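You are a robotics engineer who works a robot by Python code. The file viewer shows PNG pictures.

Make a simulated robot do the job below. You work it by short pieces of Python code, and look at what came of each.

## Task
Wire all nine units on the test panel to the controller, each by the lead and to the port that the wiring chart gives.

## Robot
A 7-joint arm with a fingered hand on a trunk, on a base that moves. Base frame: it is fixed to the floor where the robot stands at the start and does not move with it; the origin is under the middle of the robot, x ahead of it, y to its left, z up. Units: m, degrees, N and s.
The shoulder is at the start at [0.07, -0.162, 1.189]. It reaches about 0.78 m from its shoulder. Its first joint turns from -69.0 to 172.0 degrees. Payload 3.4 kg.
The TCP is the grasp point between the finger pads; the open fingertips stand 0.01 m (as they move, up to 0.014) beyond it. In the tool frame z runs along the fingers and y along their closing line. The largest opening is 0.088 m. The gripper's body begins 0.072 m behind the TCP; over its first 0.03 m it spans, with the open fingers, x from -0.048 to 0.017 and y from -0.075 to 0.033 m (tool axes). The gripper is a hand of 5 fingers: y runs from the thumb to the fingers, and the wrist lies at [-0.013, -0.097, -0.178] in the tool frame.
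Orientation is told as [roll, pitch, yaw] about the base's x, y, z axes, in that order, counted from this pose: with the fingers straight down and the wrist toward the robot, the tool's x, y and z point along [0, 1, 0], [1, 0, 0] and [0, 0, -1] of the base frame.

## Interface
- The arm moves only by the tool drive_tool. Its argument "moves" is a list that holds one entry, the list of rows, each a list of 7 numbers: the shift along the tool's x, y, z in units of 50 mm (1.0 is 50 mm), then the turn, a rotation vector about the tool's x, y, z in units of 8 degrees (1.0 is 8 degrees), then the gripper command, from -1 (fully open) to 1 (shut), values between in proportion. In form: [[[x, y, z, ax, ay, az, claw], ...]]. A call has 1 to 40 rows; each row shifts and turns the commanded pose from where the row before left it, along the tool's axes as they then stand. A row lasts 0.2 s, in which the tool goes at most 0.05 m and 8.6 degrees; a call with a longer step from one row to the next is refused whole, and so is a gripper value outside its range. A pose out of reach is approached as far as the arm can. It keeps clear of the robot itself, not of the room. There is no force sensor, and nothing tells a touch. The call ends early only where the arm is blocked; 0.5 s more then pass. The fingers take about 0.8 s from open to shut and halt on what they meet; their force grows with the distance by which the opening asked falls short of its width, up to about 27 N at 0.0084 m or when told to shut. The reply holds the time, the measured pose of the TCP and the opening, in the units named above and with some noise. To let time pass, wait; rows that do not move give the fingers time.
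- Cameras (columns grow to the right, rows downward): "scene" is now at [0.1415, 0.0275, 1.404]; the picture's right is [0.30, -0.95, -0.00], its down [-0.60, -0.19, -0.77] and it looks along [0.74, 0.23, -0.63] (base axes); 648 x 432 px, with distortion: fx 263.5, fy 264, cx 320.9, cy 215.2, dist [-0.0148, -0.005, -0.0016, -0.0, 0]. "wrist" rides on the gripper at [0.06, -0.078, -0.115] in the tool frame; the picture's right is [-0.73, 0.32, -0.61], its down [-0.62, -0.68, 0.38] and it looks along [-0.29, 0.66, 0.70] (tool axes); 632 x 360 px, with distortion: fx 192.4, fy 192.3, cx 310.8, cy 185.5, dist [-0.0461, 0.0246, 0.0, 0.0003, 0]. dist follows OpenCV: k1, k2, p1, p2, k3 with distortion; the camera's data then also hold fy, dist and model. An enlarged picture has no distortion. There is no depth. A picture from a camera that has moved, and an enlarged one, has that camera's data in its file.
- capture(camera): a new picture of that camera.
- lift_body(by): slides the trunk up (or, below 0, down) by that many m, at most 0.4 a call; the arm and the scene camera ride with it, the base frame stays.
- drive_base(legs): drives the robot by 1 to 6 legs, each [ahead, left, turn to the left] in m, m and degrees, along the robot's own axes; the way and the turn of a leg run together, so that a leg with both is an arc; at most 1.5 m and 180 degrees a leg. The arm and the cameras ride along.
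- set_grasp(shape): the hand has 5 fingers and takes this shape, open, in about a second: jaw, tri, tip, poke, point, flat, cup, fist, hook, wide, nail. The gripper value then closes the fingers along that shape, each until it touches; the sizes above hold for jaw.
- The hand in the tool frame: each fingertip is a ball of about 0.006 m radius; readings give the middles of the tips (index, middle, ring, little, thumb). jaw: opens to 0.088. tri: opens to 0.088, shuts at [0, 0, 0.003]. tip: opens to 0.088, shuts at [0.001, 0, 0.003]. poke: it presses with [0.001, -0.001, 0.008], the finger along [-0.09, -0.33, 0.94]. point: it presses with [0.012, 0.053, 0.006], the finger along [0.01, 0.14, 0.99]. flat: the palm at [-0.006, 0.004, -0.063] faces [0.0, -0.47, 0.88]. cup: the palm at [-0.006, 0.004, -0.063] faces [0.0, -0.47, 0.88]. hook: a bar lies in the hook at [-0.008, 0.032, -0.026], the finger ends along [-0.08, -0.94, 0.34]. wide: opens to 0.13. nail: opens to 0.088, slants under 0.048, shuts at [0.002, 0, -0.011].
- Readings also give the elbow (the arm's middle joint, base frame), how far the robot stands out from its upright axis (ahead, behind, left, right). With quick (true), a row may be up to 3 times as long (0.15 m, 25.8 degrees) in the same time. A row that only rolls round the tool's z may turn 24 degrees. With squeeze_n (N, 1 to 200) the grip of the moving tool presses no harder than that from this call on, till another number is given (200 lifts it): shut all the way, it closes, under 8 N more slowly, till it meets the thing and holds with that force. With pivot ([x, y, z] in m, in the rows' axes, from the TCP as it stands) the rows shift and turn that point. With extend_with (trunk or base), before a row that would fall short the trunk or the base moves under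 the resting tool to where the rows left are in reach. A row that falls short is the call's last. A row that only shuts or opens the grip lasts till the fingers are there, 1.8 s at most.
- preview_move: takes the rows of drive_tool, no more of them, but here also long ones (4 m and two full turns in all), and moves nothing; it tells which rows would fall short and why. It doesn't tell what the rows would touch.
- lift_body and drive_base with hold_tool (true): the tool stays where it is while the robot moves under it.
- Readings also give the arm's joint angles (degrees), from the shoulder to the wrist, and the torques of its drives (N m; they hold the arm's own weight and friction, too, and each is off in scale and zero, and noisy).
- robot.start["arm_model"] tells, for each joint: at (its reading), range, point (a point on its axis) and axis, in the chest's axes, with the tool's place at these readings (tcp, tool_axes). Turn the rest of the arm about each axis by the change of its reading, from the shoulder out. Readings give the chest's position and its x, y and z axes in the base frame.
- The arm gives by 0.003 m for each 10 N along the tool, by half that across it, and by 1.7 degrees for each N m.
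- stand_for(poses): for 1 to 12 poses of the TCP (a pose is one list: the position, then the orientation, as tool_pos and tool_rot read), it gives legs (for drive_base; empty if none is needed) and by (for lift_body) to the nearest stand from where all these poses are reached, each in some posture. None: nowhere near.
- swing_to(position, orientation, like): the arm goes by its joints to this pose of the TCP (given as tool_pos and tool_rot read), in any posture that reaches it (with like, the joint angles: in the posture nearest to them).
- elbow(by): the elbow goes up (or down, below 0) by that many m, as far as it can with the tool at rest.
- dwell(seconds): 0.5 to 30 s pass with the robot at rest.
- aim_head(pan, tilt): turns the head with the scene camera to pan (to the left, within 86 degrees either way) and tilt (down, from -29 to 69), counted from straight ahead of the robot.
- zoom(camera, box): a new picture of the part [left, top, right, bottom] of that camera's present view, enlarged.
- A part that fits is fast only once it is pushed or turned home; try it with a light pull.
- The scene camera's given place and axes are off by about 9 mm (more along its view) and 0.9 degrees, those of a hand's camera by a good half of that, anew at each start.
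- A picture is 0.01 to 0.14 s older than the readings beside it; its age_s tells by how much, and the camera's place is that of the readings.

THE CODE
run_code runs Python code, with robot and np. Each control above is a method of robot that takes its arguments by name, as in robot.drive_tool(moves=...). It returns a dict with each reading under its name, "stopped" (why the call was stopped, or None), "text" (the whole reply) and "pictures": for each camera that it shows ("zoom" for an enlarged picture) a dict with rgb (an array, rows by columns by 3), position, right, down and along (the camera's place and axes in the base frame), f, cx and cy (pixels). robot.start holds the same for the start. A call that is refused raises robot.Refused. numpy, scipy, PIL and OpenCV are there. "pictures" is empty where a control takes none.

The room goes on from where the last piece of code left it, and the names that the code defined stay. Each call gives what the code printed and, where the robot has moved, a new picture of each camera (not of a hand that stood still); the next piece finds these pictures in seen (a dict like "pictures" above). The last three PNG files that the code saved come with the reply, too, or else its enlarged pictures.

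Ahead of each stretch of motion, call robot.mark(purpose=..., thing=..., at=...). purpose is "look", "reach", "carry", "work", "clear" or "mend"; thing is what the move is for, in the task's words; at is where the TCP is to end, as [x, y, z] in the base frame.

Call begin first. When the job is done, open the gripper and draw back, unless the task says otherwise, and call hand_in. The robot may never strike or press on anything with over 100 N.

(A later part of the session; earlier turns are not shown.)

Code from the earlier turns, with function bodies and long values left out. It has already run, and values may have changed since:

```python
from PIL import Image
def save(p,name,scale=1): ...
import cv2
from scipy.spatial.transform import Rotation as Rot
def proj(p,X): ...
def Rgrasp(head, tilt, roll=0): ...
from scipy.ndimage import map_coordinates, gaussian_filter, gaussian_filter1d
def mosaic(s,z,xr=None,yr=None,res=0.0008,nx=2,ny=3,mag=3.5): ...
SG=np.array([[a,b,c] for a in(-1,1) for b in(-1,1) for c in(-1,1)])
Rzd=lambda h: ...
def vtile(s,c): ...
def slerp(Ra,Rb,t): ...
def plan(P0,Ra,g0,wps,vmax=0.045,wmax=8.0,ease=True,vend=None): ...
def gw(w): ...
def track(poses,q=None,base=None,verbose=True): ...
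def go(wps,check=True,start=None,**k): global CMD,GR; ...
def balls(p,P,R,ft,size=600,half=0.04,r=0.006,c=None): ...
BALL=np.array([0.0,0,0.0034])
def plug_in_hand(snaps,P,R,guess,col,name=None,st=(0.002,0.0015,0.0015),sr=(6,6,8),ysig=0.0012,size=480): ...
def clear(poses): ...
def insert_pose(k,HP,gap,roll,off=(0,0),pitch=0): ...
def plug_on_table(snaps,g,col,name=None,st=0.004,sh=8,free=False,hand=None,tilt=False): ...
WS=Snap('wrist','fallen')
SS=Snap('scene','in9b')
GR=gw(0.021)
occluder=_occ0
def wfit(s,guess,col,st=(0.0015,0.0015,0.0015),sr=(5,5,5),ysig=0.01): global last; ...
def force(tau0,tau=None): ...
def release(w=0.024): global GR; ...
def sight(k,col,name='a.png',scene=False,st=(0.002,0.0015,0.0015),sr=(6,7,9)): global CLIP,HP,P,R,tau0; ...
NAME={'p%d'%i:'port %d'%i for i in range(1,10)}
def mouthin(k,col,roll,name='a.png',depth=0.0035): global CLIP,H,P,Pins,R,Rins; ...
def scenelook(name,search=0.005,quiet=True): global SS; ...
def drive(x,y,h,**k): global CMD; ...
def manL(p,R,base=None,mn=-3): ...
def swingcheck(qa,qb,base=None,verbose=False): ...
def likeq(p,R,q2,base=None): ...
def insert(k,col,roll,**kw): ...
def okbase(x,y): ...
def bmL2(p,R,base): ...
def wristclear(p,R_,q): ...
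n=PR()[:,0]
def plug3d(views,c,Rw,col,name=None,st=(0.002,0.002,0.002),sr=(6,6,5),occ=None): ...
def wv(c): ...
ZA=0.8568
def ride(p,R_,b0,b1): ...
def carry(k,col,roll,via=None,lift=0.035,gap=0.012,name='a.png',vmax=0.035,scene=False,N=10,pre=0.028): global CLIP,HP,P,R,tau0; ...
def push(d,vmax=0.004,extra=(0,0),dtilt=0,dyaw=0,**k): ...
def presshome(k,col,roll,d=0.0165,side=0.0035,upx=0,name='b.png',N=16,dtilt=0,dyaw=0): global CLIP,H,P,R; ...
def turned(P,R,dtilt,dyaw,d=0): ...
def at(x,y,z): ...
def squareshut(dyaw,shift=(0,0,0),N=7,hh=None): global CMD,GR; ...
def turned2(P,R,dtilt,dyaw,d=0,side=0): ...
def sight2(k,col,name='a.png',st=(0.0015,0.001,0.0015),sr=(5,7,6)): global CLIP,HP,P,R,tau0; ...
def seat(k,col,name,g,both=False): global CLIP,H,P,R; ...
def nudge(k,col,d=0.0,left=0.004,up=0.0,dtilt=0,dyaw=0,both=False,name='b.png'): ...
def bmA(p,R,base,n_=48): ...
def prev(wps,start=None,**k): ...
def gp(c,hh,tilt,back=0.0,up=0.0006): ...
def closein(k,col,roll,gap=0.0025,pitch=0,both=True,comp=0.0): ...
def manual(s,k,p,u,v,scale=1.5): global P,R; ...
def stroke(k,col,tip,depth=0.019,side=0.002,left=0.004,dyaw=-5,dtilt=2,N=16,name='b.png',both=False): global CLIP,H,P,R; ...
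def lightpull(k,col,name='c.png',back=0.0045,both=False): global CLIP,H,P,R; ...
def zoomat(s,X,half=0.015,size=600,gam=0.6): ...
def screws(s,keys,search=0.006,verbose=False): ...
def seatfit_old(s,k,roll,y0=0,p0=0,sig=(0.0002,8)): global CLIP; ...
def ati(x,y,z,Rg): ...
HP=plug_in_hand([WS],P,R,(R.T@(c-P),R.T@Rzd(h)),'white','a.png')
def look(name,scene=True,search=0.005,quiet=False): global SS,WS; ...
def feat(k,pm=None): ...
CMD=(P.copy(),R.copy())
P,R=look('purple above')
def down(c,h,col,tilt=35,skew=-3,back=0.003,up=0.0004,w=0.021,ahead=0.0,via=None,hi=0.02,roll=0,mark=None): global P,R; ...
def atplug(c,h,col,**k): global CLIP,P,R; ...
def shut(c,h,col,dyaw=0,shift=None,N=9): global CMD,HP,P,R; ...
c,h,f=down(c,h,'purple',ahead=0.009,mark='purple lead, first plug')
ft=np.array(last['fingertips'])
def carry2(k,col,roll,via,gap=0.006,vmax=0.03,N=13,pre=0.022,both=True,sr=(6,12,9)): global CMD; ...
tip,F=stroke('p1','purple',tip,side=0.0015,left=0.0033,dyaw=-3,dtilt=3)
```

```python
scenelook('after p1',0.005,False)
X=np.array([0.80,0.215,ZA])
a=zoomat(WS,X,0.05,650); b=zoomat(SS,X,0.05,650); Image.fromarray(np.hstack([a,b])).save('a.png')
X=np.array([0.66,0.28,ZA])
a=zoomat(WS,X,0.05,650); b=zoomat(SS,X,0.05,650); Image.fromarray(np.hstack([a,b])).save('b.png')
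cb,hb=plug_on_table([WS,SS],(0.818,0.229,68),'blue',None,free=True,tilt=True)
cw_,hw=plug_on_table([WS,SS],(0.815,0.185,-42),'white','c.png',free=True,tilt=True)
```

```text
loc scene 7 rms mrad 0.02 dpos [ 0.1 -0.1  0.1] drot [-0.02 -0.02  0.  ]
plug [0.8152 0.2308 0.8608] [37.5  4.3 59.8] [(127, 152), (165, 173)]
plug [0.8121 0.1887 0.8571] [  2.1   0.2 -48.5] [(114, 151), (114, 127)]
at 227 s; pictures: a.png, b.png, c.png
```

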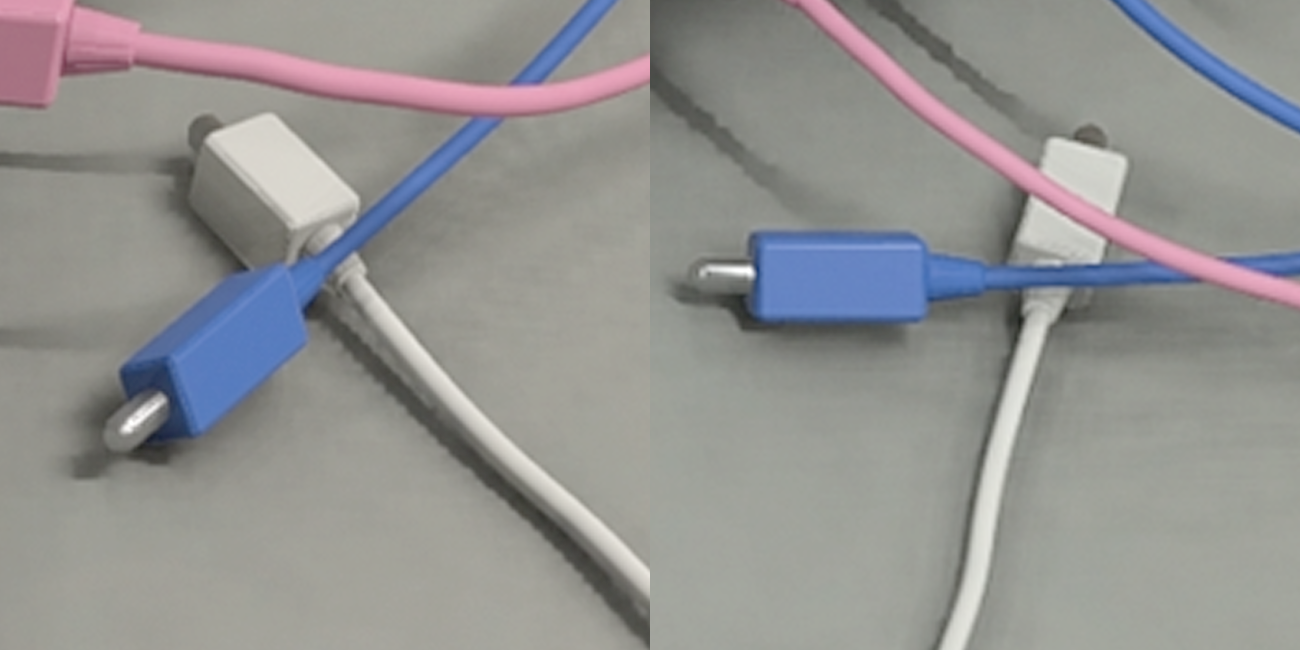

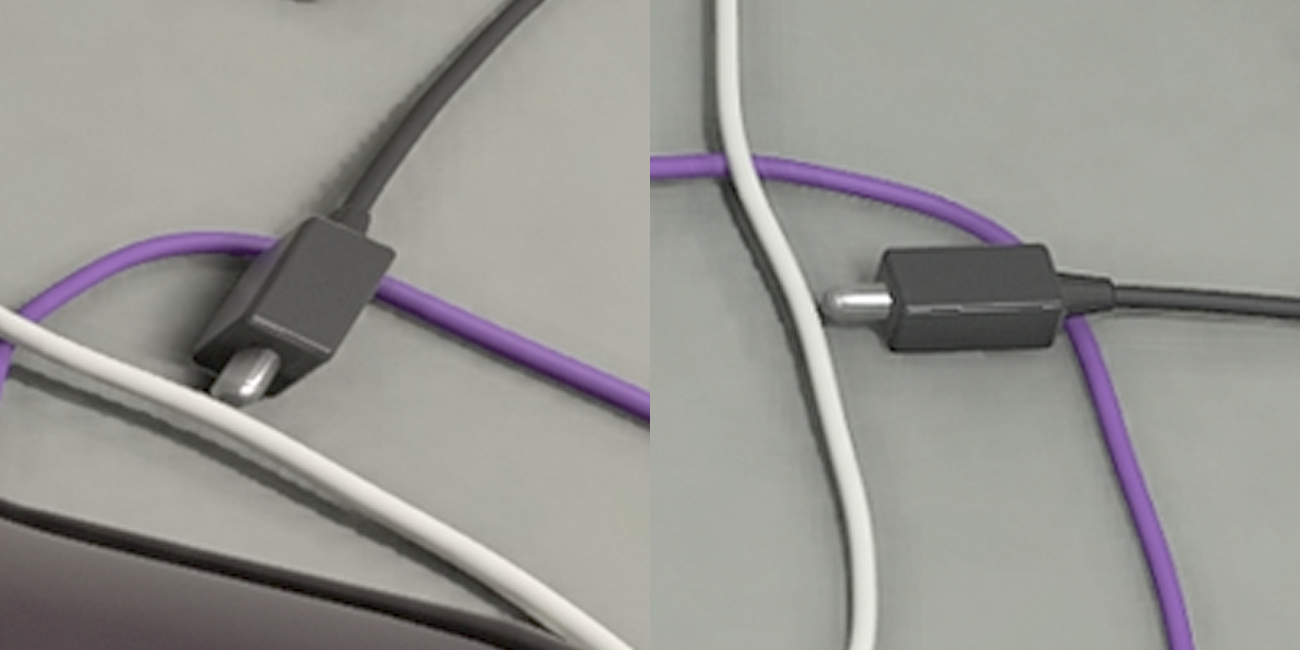

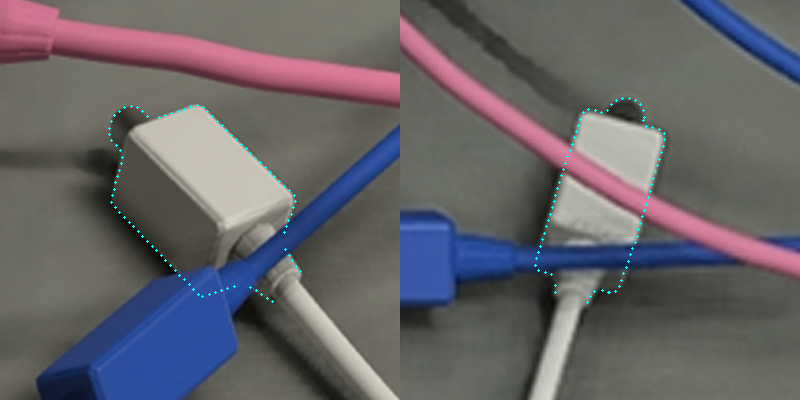

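```python
def cablepts(col_test,X0,d,snaps,ss,zr=(0.852,0.875)):
    """points of a lead across sections at X0+s*d, by two views"""
    out=[]; l=np.array([-d[1],d[0],0])
    for s in ss:
        t=np.arange(-0.02,0.02,0.0002); z=np.arange(*zr,0.0002); T,Zz=np.meshgrid(t,z); G=(X0*[1,1,0]+s*d)[None,None]+T[...,None]*l+Zz[...,None]*np.array([0,0,1.]); m=np.ones(T.shape)
        for sn in snaps:
            p=sn.tile(G[[0,0,-1,-1],[0,-1,0,-1]],2,5); uv=proj(p,G.reshape(-1,3)).astype(np.float32); im=cv2.remap(p['rgb'],uv[:,0].reshape(T.shape),uv[:,1].reshape(T.shape),cv2.INTER_LINEAR).astype(float)
            m*=col_test(im)
        m=gaussian_filter(m,6); j,i=np.unravel_index(m.argmax(),m.shape); out.append(G[j,i]); print(round(s,3),np.round(G[j,i],4),round(m.max(),2))
    return np.array(out)
wt=lambda im:(im.mean(2)>np.median(im.mean(2))*1.18)&(np.ptp(im,axis=2)<30)
d=Rzd(hw)[:,0]; pts=cablepts(wt,cw_,d,[WS,SS],[-0.04,-0.05,-0.06,-0.07,-0.09])
Xc=pts[2]
P1=P-0.03*R[:,2]-0.015*n
for hh,tilt in ((-25,25),(-15,25),(-15,30)):
    Rg=Rgrasp(hh,tilt); Pg=np.array([Xc[0],Xc[1],ZA+0.0006])-Rg@BALL
    wp=[(P1,R,gw(0.022)),(np.array([0.765,0.35,0.945]),slerp(R,Rg,0.5),gw(0.02)),(Pg-0.035*Rg[:,2]+[-0.004,0.006,0],Rg,gw(0.018)),(Pg,Rg,gw(0.016))]
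    poses=prev(wp,vmax=0.035,wmax=7.5); o=track(poses,verbose=False); print([round(x[0]) for x in o],np.round(o[-1][1])); clear(poses)
```

```text
-0.04 [0.7854 0.2185 0.8562] 0.62
-0.05 [0.7787 0.2259 0.8556] 0.59
-0.06 [0.7719 0.2332 0.8552] 0.58
-0.07 [0.7647 0.2402 0.8554] 0.56
-0.09 [0.751  0.2548 0.8556] 0.51
11 every row is in reach

[5, 1, -3, -5, -5, -4, 0, 5, 13, 18, 21] [ 18.  29.  66.  54. -41. -60.  96.]
clear of panel 30.8 mm (part 5, row 10), of table 10.9 mm
11 every row is in reach

[5, 0, -3, -4, -4, -2, 2, 7, 13, 19, 23] [  9.  29.  60.  59. -27. -58.  89.]
clear of panel 34.6 mm (part 5, row 0), of table 10.9 mm
11 every row is in reach

[5, 1, -1, -2, -1, 2, 6, 11, 18, 24, 28] [  9.  26.  64.  62. -28. -53.  90.]
clear of panel 34.7 mm (part 5, row 0), of table 6.6 mm
at 227 s; pictures: scene, wrist, 1696_zoom.png
```

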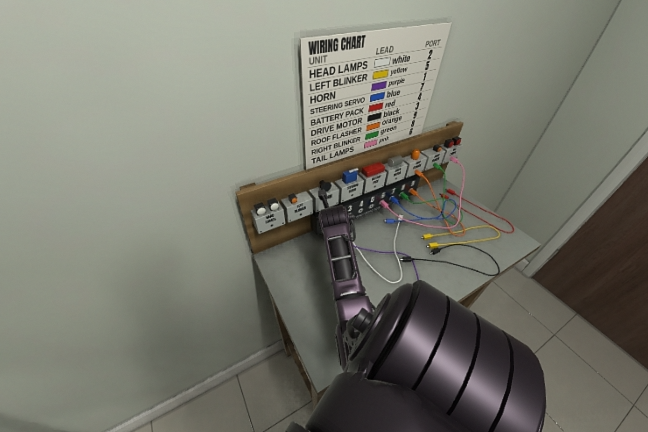

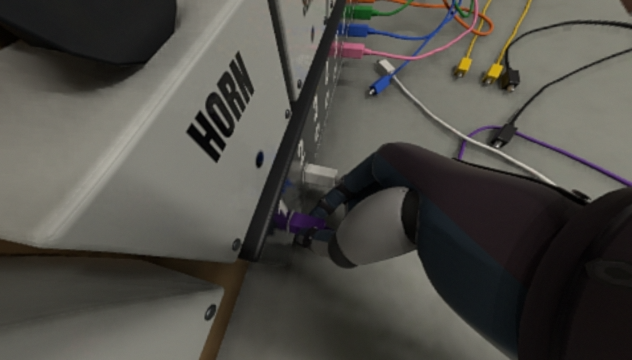

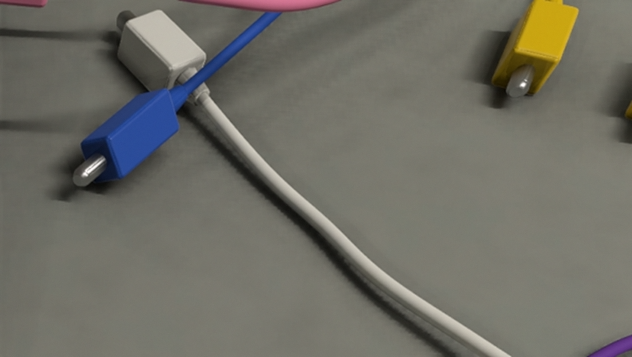

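```python
Xc=(pts[1]+pts[2])/2
Rg=Rgrasp(-25,27); Pg=np.array([Xc[0],Xc[1],ZA+0.0002])-Rg@BALL
wp=[(P1,R,gw(0.022)),(np.array([0.768,0.35,0.94]),Rgrasp(-5,38,12),gw(0.02)),(Pg-0.035*Rg[:,2]+[-0.004,0.006,0],Rgrasp(-22,30),gw(0.02)),(Pg,Rg,gw(0.02))]
robot.mark(purpose='clear',thing='purple plug in port 1',at=list(map(float,P1)))
release(0.022)
robot.mark(purpose='reach',thing='white lead behind its second plug',at=list(map(float,Pg)))
go(wp,start=(P,R),vmax=0.035,wmax=7.5)
P,R=look('white cable',scene=True); ft=np.array(last['fingertips'])
print([np.round(Rzd(hw).T@(P+R@f-Xc)*1e3,1) for f in ft[[0,4]]]); print(seatfit_old(SS,'p1',20),seatfit_old(SS,'p2',30))
Image.fromarray(balls(WS.tile(P+0.04*SG,2),P,R,ft,half=0.05)).save('b.png')
Image.fromarray(mosaic(SS,ZA,(0.46,0.90),(0.05,0.55),0.0005,mag=4)).save('a.png')
```

```text
{'t': 228.4, 'tool_pos': [0.8375, 0.4513, 0.9059], 'tool_rot': [37.2, 19.9, -91.1], 'width': 0.021, 'stopped': None, 'joint angles': [9.7, 14.6, 45.3, 90.5, -9.9, -73.2, 93.4]}
{'t': 231.0, 'tool_pos': [0.7711, 0.2307, 0.8609], 'tool_rot': [26.8, 0.0, -115.0], 'width': 0.0194, 'stopped': None, 'joint angles': [9.8, 32.3, 53.7, 54.5, -29.6, -63.1, 105.2]}
   err mm [-2.8  0.5  0.9] deg [0.08 0.18 0.  ]
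loc wrist 1 rms mrad 0.00 dpos [-0.1 -0.6  0. ] drot [-0.02  0.   -0.01]
loc scene 8 rms mrad 0.02 dpos [ 0.1 -0.2  0.1] drot [-0.02 -0.02 -0.01]
tool [0.7708 0.2302 0.8621] [  26.84    0.02 -115.01] cmd-true [ 3.1 -0.1 -2. ]
[array([  5.1, -17.2,   3.5]), array([-9.2, 12.6,  3.7])]
(np.float64(9.4), array([28.1,  0.5, -2.2]), [(120, 122)]) (np.float64(9.3), array([32.1,  0.1, -1.7]), [(115, 121)])
at 231 s; pictures: scene, wrist, b.png, a.png
```

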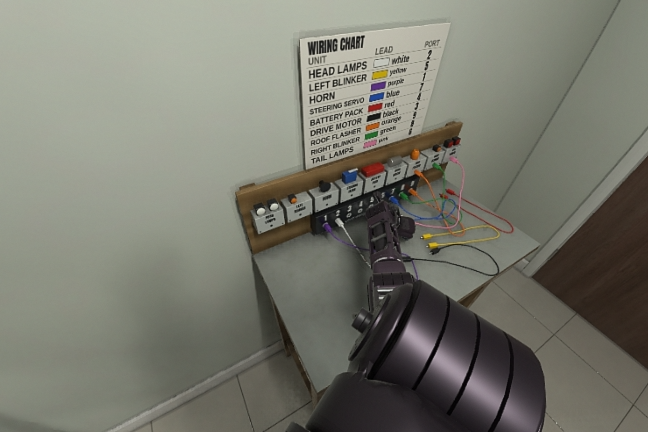

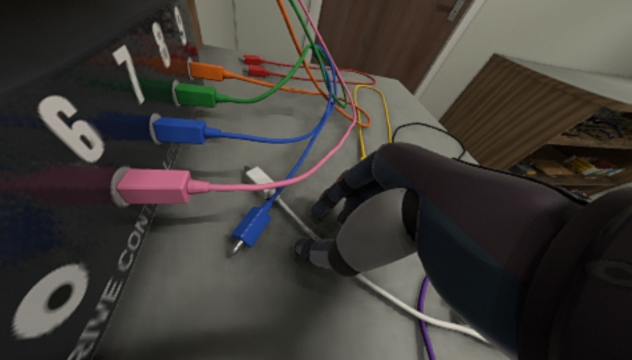

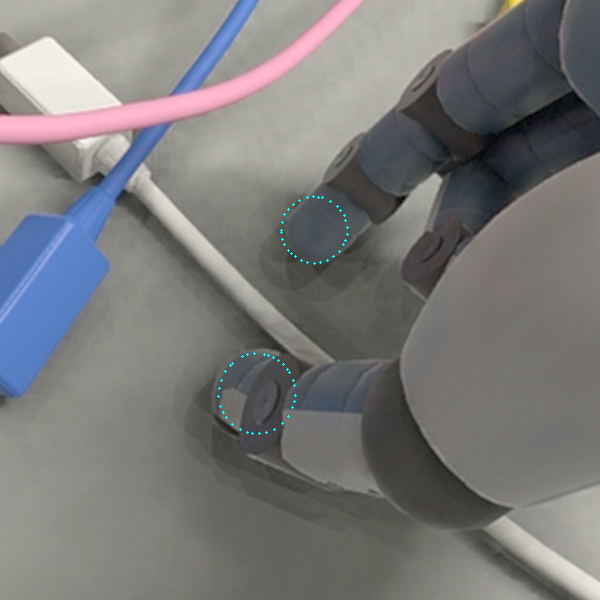

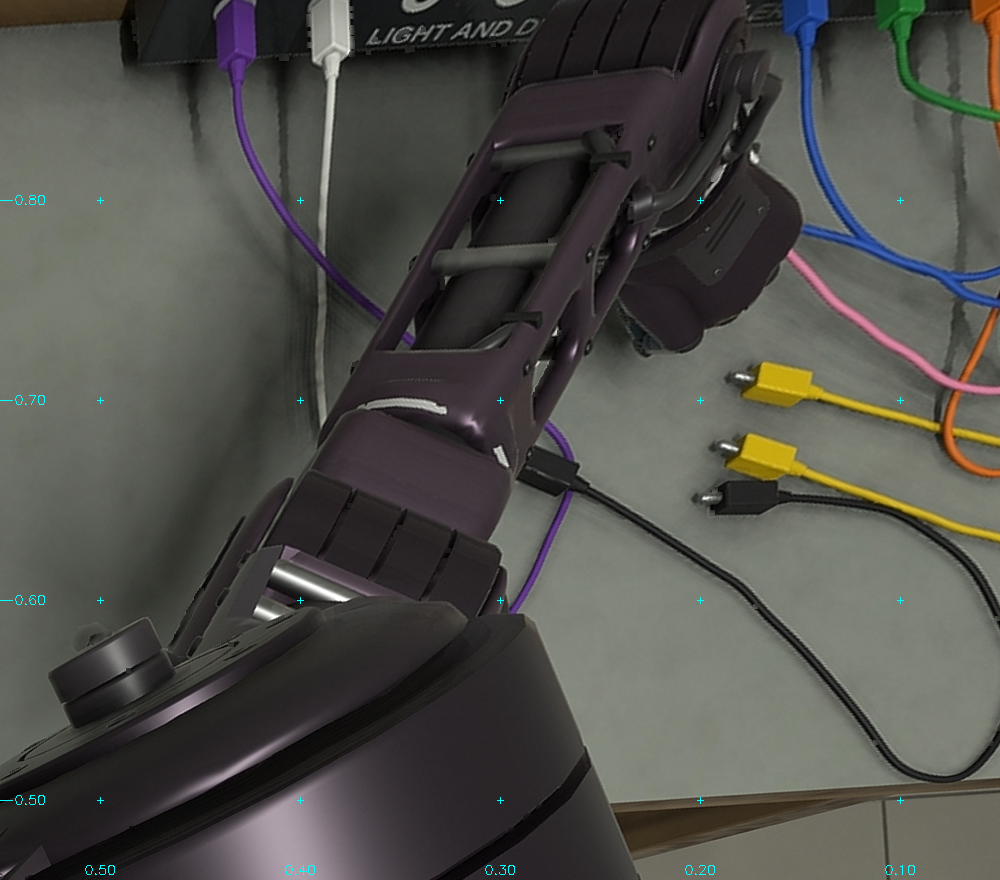

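```python
h=hw; squareshut(0,(0.002,0.002,-0.002),N=6,hh=hw)
P,R=look('white cable shut',scene=False); ft=np.array(last['fingertips'])
print([np.round(Rzd(hw).T@(P+R@f-Xc)*1e3,1) for f in ft[[0,4]]])
Image.fromarray(balls(WS.tile(P+0.04*SG,2),P,R,ft,half=0.035)).save('b.png')
```

```text
{'t': 231.8, 'tool_pos': [0.7737, 0.2316, 0.8613], 'tool_rot': [26.9, 0.0, -114.9], 'width': 0.0, 'stopped': None, 'joint angles': [10.6, 33.0, 53.3, 52.6, -29.8, -62.2, 105.7]}
[0.0015, 0.0062, 0.0038] [0.0005, -0.011, 0.0026]
loc wrist 1 rms mrad 0.00 dpos [0.2 0.6 0. ] drot [ 0.02 -0.01  0.02]
tool [0.7738 0.2309 0.8627] [  27.02    0.2  -114.88] cmd-true [ 3.  -0.9 -4.7]
[array([ 3.2, -4.7,  4.6]), array([-5. , 10.5,  5.3])]
at 233 s; pictures: scene, wrist, b.png
```

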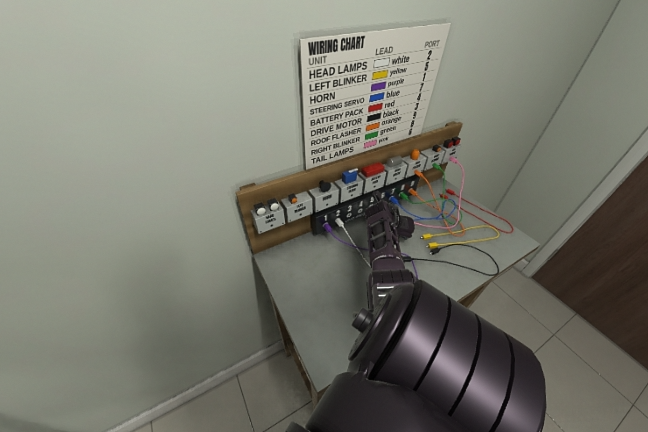

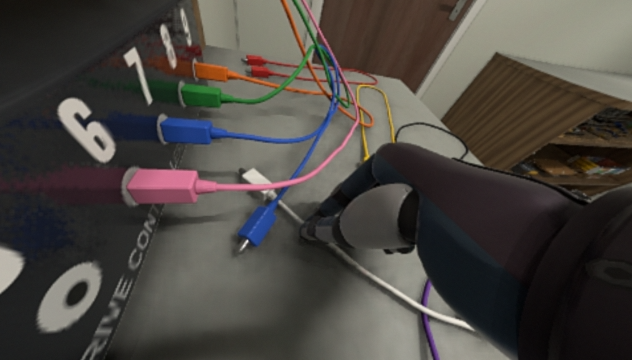

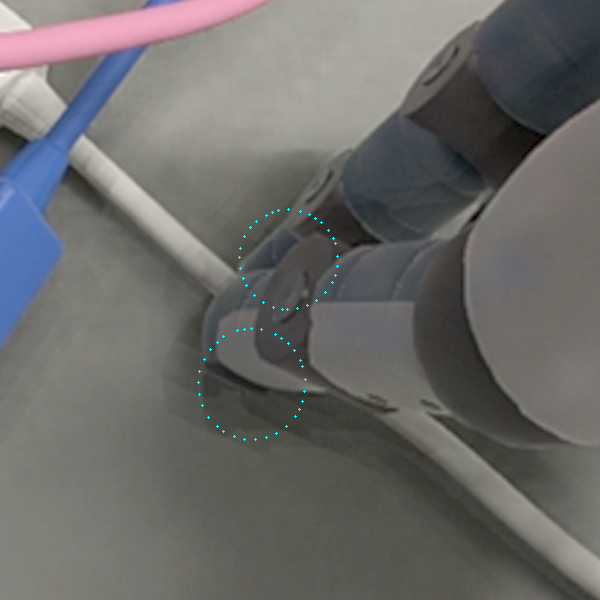

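```python
r=robot.capture(camera='wrist'); print({k:r[k] for k in r if k in('fingertips','tool_pos','width')})
Pe=CMD[0]+np.array([-0.033,0.036,0.0025])
robot.mark(purpose='work',thing='white lead, draw its second plug out from under the blue lead',at=list(map(float,Pe)))
go([(CMD[0]+[-0.004,0.0044,0.0022],CMD[1],1),(Pe,Rzd(3)@CMD[1],1)],start=CMD,vmax=0.012,wmax=4); print(last['fingertips'][0],last['fingertips'][4])
P,R=look('white pulled',scene=False); ft=np.array(last['fingertips'])
Image.fromarray(balls(WS.tile(P+0.07*SG,2,3),P,R,ft,half=0.08,size=800)).save('b.png')
```

```text
{}
{'t': 234.5, 'tool_pos': [0.7424, 0.2673, 0.8609], 'tool_rot': [26.9, 0.3, -112.1], 'width': 0.0, 'stopped': None, 'joint angles': [2.0, 23.3, 54.1, 73.5, -26.1, -69.3, 101.3]}
   err mm [-1.3  1.3  0.4] deg [ 0.32 -0.02 -0.1 ]
[0.0029, 0.0012, 0.0033] [-0.0016, -0.002, 0.0028]
loc wrist 1 rms mrad 0.00 dpos [-0.4 -0.3 -0.2] drot [-0.01  0.02 -0.02]
tool [0.741  0.266  0.8617] [  26.91    0.11 -112.  ] cmd-true [ 2.7 -0.  -1.2]
at 235 s; pictures: scene, wrist, b.png
```

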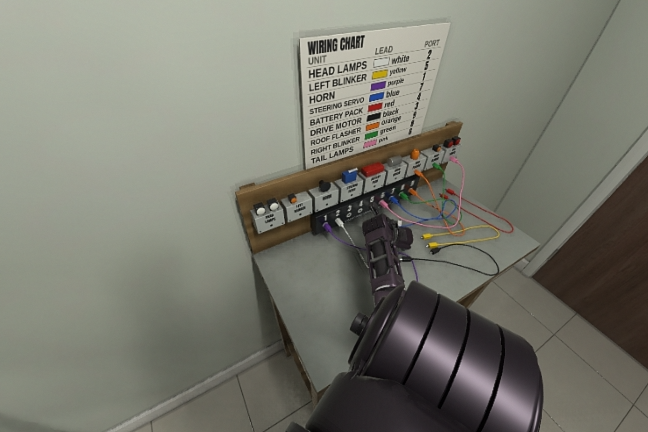

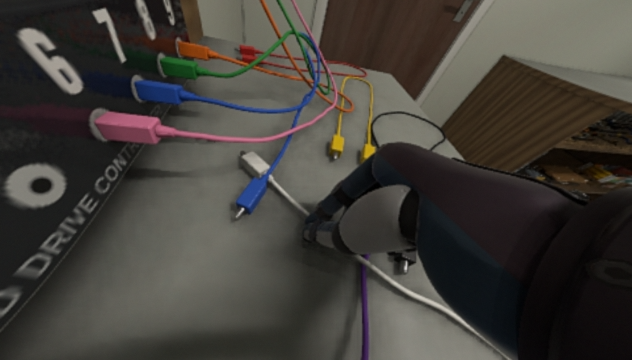

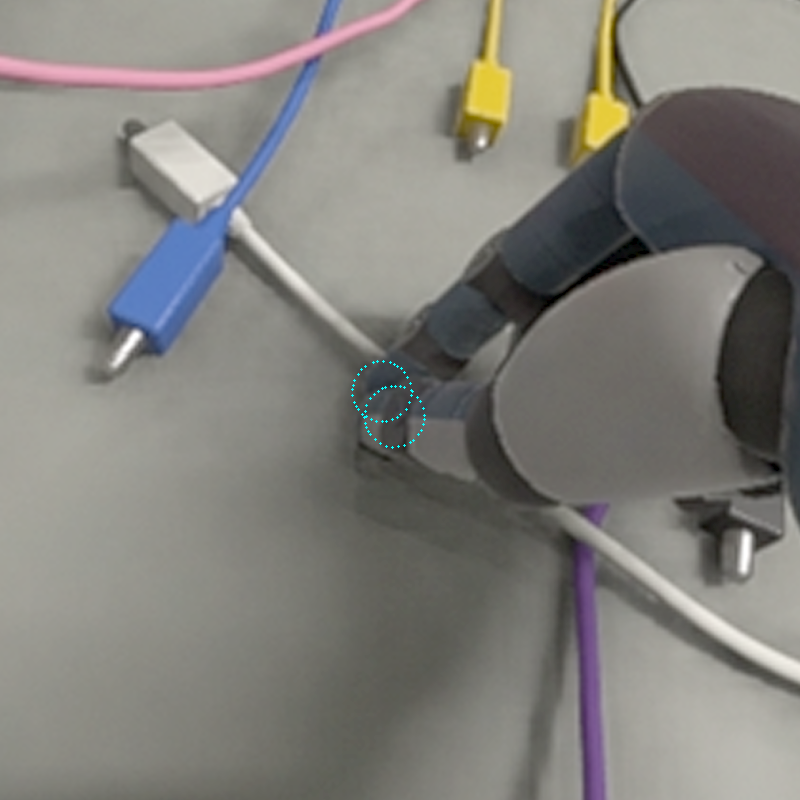

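```python
Image.fromarray(mosaic(WS,ZA,(0.62,0.90),(0.08,0.40),0.00035,mag=4)).save('b.png')
p=WS.tile(np.array([0.79,0.23,ZA])+0.04*SG*[1,1,0.1],2,6); save(p,'a.png',1.6)
```

```text
at 235 s; pictures: b.png, a.png
```

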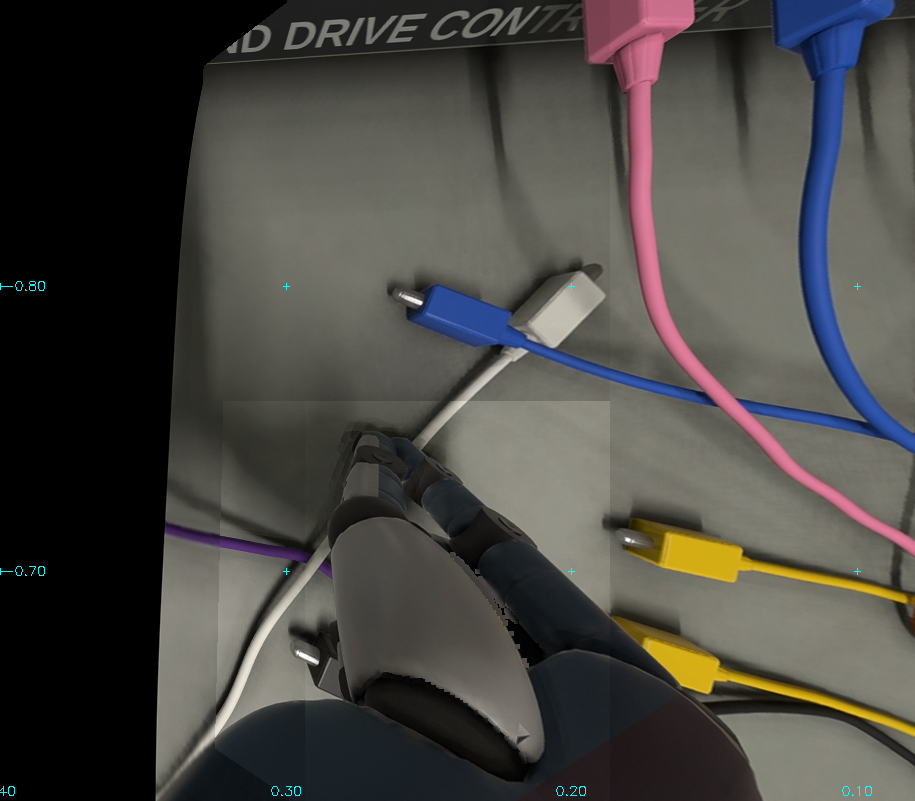

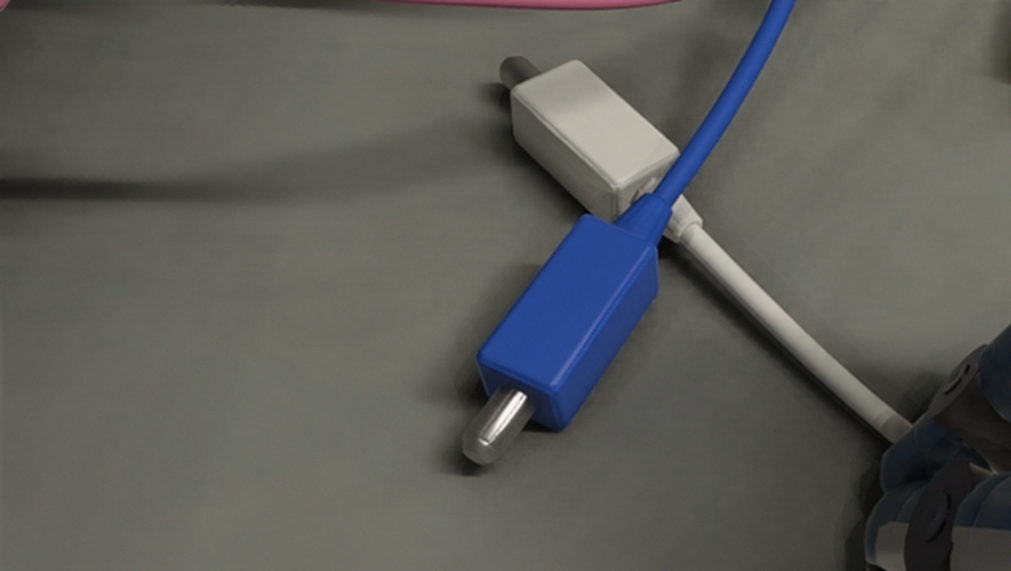

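```python
Pe=CMD[0]+np.array([-0.022,0.036,-0.0005])
robot.mark(purpose='work',thing='white lead, draw its second plug out from under the blue lead',at=list(map(float,Pe)))
go([(Pe,Rzd(4)@CMD[1],1)],start=CMD,vmax=0.012,wmax=4); print(last['fingertips'][0],last['fingertips'][4])
P,R=look('white pulled2',scene=True); ft=np.array(last['fingertips'])
Image.fromarray(mosaic(WS,ZA,(0.62,0.90),(0.08,0.40),0.00035,mag=4)).save('b.png')
p=WS.tile(np.array([0.77,0.26,ZA])+0.04*SG*[1,1,0.1],2,6); save(p,'a.png',1.6)
```

```text
{'t': 236.3, 'tool_pos': [0.7189, 0.3025, 0.8607], 'tool_rot': [26.8, -0.2, -108.0], 'width': 0.0, 'stopped': None, 'joint angles': [-2.3, 16.2, 53.5, 85.7, -25.6, -71.6, 98.1]}
   err mm [-2.8  0.5  0.7] deg [-0.13  0.25 -0.  ]
[0.002, 0.0018, 0.003] [-0.0034, -0.0028, 0.0023]
loc wrist 1 rms mrad 0.00 dpos [ 0.2  0.4 -0.1] drot [ 0.02 -0.    0.03]
loc scene 9 rms mrad 0.02 dpos [ 0.1 -0.2  0.1] drot [-0.02 -0.02 -0.01]
tool [0.7191 0.301  0.8615] [  26.83   -0.19 -107.82] cmd-true [ 2.7  1.  -1.5]
at 242 s; pictures: scene, wrist, b.png, a.png
```

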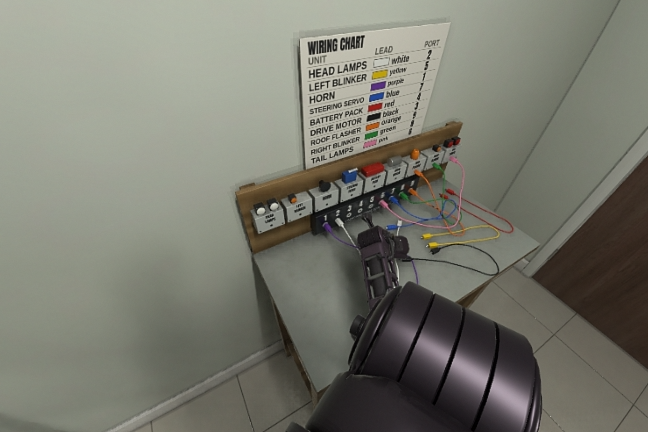

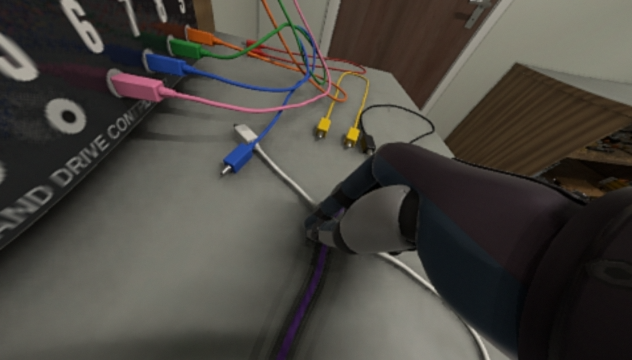

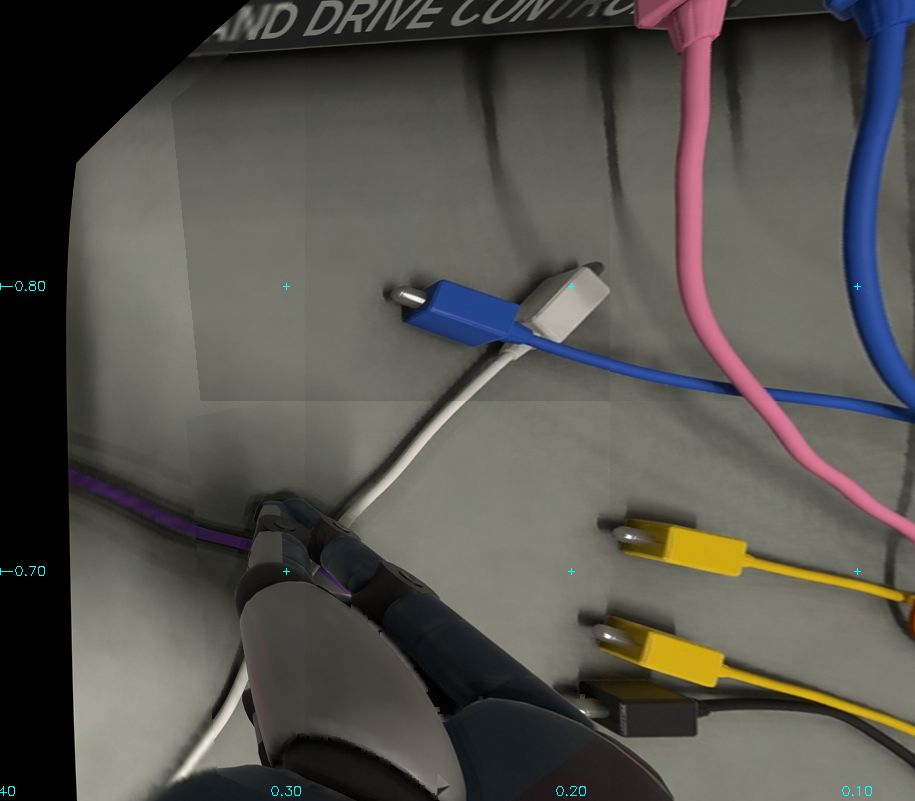

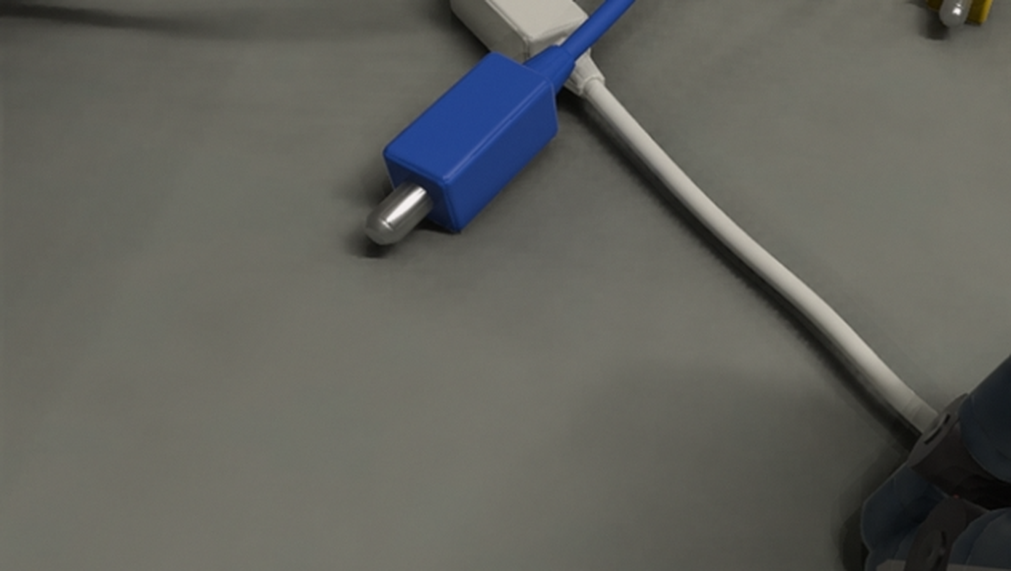

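```python
def fit3(snaps,c0,h0,col,name,rolls=(0,),pitch=0,hand=True):
    best=None
    for r0 in rolls:
        V=[]
        for s in snaps:
            v=vtile(s,np.array(c0))
            if v is None: continue
            if hand: v['occ']=occluder(P,R,last['fingertips'])
            V.append(v)
        c,Rw=plug3d(V,c0,Rzd(h0)@Rot.from_euler('xy',[r0,pitch],degrees=True).as_matrix(),col,name.replace('.png','%d.png'%r0),st=(0.003,0.003,0.002),sr=(10,6,6))
    return c,Rw
cb,Rb=fit3([WS,SS],[0.789,0.243,0.860],68,'blue','a.png',rolls=(10,30),pitch=5)
cw_,hw=plug_on_table([WS,SS],(0.792,0.207,-45),'white','c.png')
pk=lambda im:(im[...,0]>im[...,1]*1.3)&(im[...,2]>im[...,1]*1.05)
def cablepts2(col_test,guesses,snaps,hw=0.025,hz=0.025):
    out=[]
    for X0,hd in guesses:
        l=Rzd(hd)[:,1]; t=np.arange(-hw,hw,0.0003); z=np.arange(-hz,hz,0.0003); T,Zz=np.meshgrid(t,z); G=np.array(X0)[None,None]+T[...,None]*l+Zz[...,None]*np.array([0,0,1.]); m=np.ones(T.shape)
        for sn in snaps:
            p=sn.tile(G[[0,0,-1,-1],[0,-1,0,-1]],2,4); uv=proj(p,G.reshape(-1,3)).astype(np.float32); im=cv2.remap(p['rgb'],uv[:,0].reshape(T.shape),uv[:,1].reshape(T.shape),cv2.INTER_LINEAR).astype(float); m*=col_test(im)
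        m=gaussian_filter(m,4); j,i=np.unravel_index(m.argmax(),m.shape); out.append(G[j,i]); print(np.round(G[j,i],4),round(m.max(),2))
    return np.array(out)
PK=cablepts2(pk,[((0.82,0.228,0.9),0),((0.80,0.222,0.895),20),((0.78,0.21,0.885),40),((0.765,0.185,0.878),50),((0.745,0.15,0.875),55)],[WS,SS])
```

```text
plug3d [0.7901 0.2403 0.857 ] [-5.9  6.7 66.4] [(125, 160), (166, 179)]
plug3d [0.7901 0.2403 0.857 ] [-5.9  6.7 66.4] [(125, 160), (166, 179)]
plug [0.7911 0.2074 0.8568] [  0.    0.  -44.2] [(96, 139), (79, 131)]
[0.82   0.2282 0.9002] 0.85
[0.801  0.2194 0.894 ] 0.85
[0.7831 0.2062 0.887 ] 0.86
[0.7646 0.1853 0.8818] 0.85
[0.7247 0.1642 0.8926] 0.87
at 248 s; pictures: a10.png, a30.png, c.png
```

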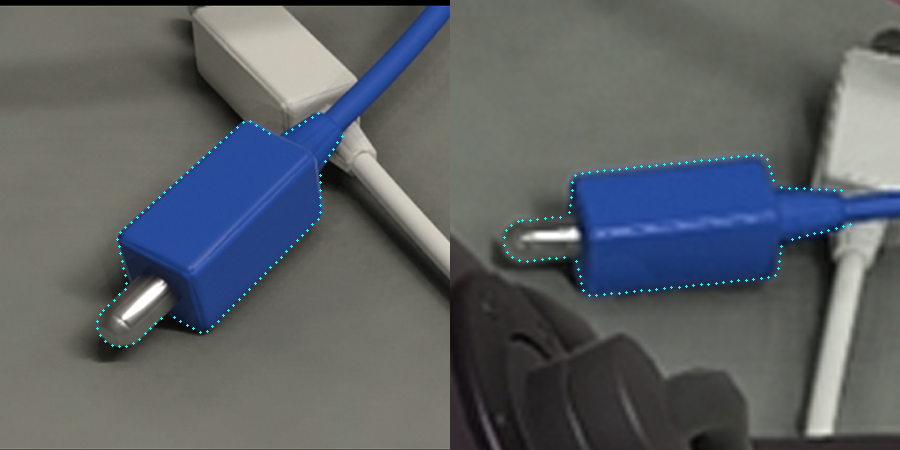

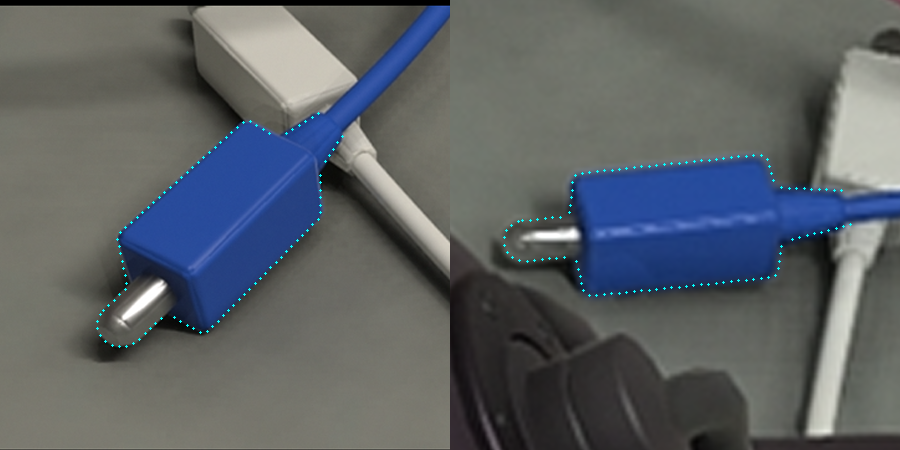

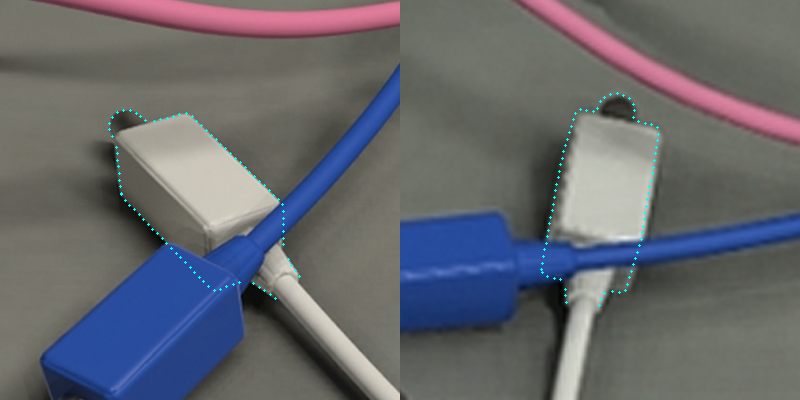

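```python
c=cb.copy(); h=66.4
Rg=Rgrasp(27,31); fi=np.array([0.0008,0.021,0.0033]); Pg=np.array([c[0],c[1],ZA+0.0005])+0.0005*Rzd(h)[:,0]-Rg@BALL; print(Pg+Rg@fi)
w=gw(0.030)
wp=[(P+[0.004,-0.004,0.018],Rgrasp(-12,29),gw(0.012)),(np.array([0.765,0.236,0.905])-Rgrasp(18,31)@fi,Rgrasp(18,31),w),(np.array([0.786,0.228,0.876])-Rg@fi,Rg,w),(Pg+[-0.0012,0.0004,0.011],Rg,w),(Pg,Rg,w)]
st=(P+[0,0,-0.001],R); rows,poses=plan(*st,GR,wp,vmax=0.02,wmax=7); clear(poses)
robot.mark(purpose='mend',thing='blue plug, lift it off the white plug',at=list(map(float,Pg)))
go(wp,start=st,vmax=0.02,wmax=7)
c,h,f=atplug(c,h,'blue',free=True,tilt=True)
```

```text
[0.8004 0.2223 0.8578]
clear of panel 74.3 mm (part 0, row 9), of table 5.7 mm
{'t': 250.9, 'tool_pos': [0.7885, 0.2399, 0.8597], 'tool_rot': [31.3, 0.2, -63.4], 'width': 0.0272, 'stopped': None, 'joint angles': [-15.4, 41.2, 46.0, 54.0, 38.3, -31.3, 47.9]}
   err mm [-0.2 -0.1 -0.5] deg [ 0.31 -0.18 -0.4 ]
tool [0.7881 0.24   0.8612] [ 31.19   0.27 -63.34] cmd-true [ 0.6 -0.  -1. ]
plug [0.7873 0.2408 0.8586] [ 5.6  5.3 74.6] [(117, 172)]
index,thumb [[-15.  -16.5  -0.5]
 [ 15.9  12.    0.5]] skew -48.0
at 251 s; pictures: scene, wrist, a.png, b.png
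```

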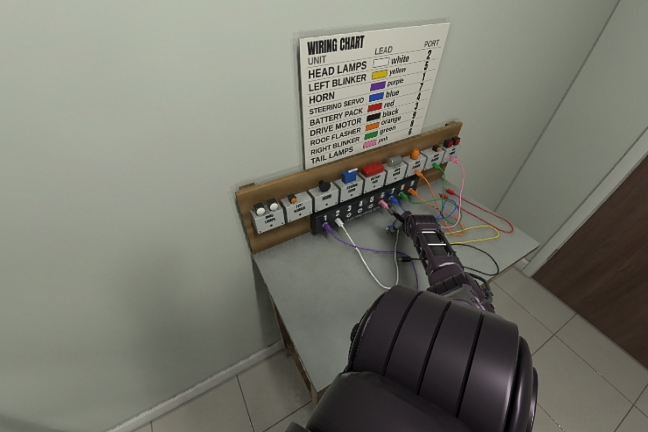

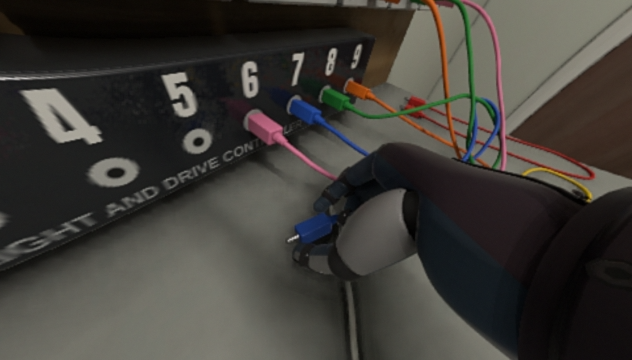

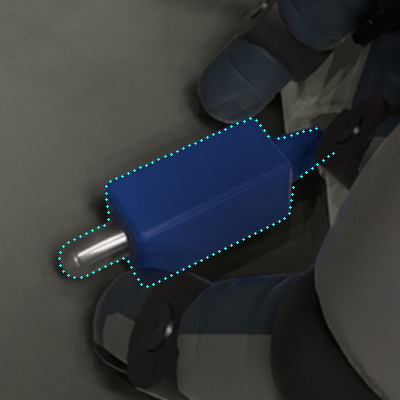

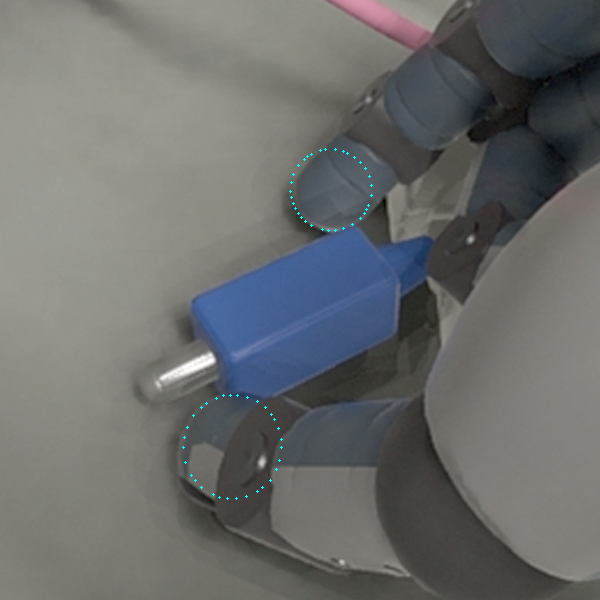

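```python
print(last['t'],last['tool_pos'],last['width'],c,h)
squareshut(12,(-0.002,0.001,0.0),N=9,hh=h)
P,R=look('blue2 shut',scene=False); ft=np.array(last['fingertips'])
HP=plug_in_hand([WS],P,R,(R.T@(c-P),R.T@Rzd(h-20)),'blue','a.png',st=(0.003,0.002,0.002),sr=(8,7,14)); print(P+R@HP[0],Rot.from_matrix(R@HP[1]).as_euler('xyz',degrees=True))
```

```text
250.9 [0.7885, 0.2399, 0.8597] 0.0272 [0.7873 0.2408 0.8586] 74.64800977971251
{'t': 252.5, 'tool_pos': [0.7871, 0.2377, 0.8606], 'tool_rot': [31.1, 0.2, -51.4], 'width': 0.0129, 'stopped': None, 'joint angles': [-16.6, 47.0, 41.6, 43.5, 71.4, -28.7, 14.2]}
[-0.0003, 0.012, 0.0038] [0.0004, -0.0146, 0.0033]
loc wrist 2 rms mrad 0.09 dpos [0.4 1.3 0.3] drot [-0.17 -0.02  0.21]
tool [0.7873 0.2377 0.8607] [ 30.92   0.08 -51.13] cmd-true [ 0.1  0.3 -0.5]
in hand c [1.4 0.4 1.4] tip [19.  -8.1 12.9] roll,pitch,yaw vs nominal [-6.3 -1.6 22.2] [(71, 178)] | index,thumb in plug [ -4.5 -10.3  -4. ] [ 5.8 14.  -0.8]
[0.7891 0.2387 0.8602] [-4.6738  2.1674 61.0661]
at 253 s; pictures: scene, wrist, a.png
```

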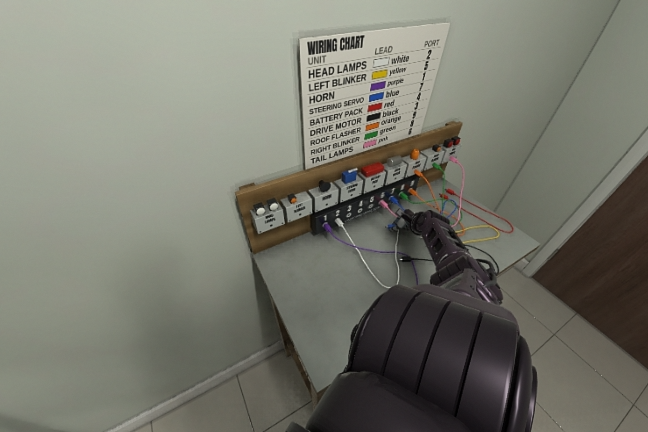

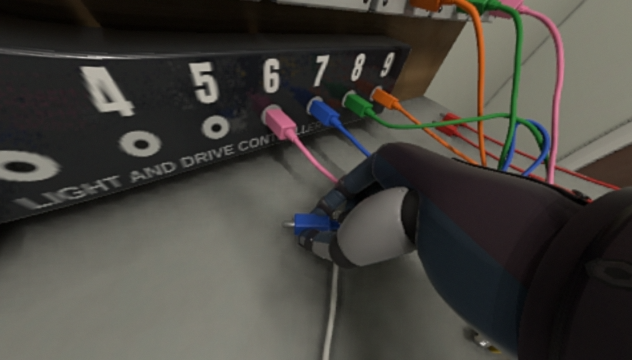

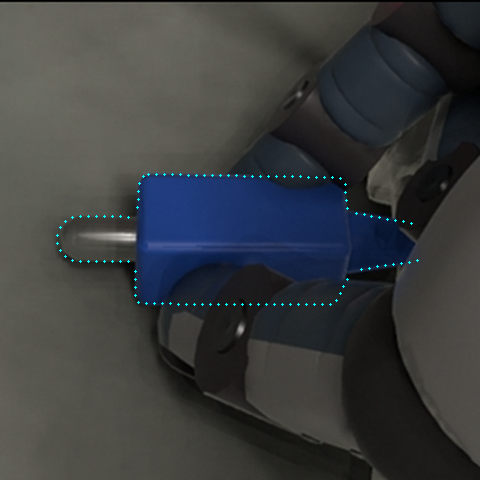

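```python
def atc(cx,cy,cz,Rg): return np.array([cx,cy,cz])-Rg@HP[0]
Ra=Rgrasp(42,24); Rb=Rgrasp(45,23)
wp=[(atc(0.783,0.243,0.874,R),R,1),(atc(0.745,0.240,0.877,Ra),Ra,1),(atc(0.727,0.236,0.868,Rb),Rb,1),(atc(0.728,0.239,0.8595,Rb),Rb,1),(atc(0.748,0.275,0.8592,Rb),Rb,1),(atc(0.762,0.312,0.8592,Rb),Rb,1)]
rows,poses=plan(P,R,1,wp,vmax=0.018,wmax=6); clear(poses); o=track(poses,verbose=False); print([round(x[0]) for x in o])
robot.mark(purpose='mend',thing='blue plug over the white lead, and the white plug into the open',at=list(map(float,wp[-1][0])))
go(wp,start=(P,R),vmax=0.018,wmax=6); print(last['fingertips'][0],last['fingertips'][4])
P,R=look('blue swept',scene=True); ft=np.array(last['fingertips'])
Image.fromarray(mosaic(SS,ZA,(0.5,0.90),(0.05,0.55),0.0005,mag=4)).save('a.png')
Image.fromarray(mosaic(WS,ZA,(0.62,0.90),(0.12,0.45),0.00035,mag=4)).save('b.png')
```

```text
clear of panel 73.0 mm (part 0, row 0), of table 11.7 mm
[45, 39, 33, 30, 31, 32, 33, 33, 34, 36, 36]
{'t': 255.8, 'tool_pos': [0.7608, 0.3118, 0.8597], 'tool_rot': [23.5, 0.1, -45.1], 'width': 0.0076, 'stopped': None, 'joint angles': [-28.1, 39.0, 40.5, 73.8, 41.9, -36.6, 44.2]}
   err mm [ 0.4  0.8 -0.2] deg [ 0.42 -0.28 -0.1 ]
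[0.0012, 0.0076, 0.0034] [-0.0003, -0.0097, 0.0016]
loc wrist 3 rms mrad 0.11 dpos [-0.6 -0.4 -0.3] drot [-0.09  0.03  0.07]
loc scene 9 rms mrad 0.02 dpos [ 0.1 -0.2  0.1] drot [-0.02 -0.02 -0.01]
tool [0.7598 0.3115 0.8604] [ 23.37   0.19 -45.06] cmd-true [ 0.6 -0.6 -0.4]
at 256 s; pictures: scene, wrist, a.png, b.png
```

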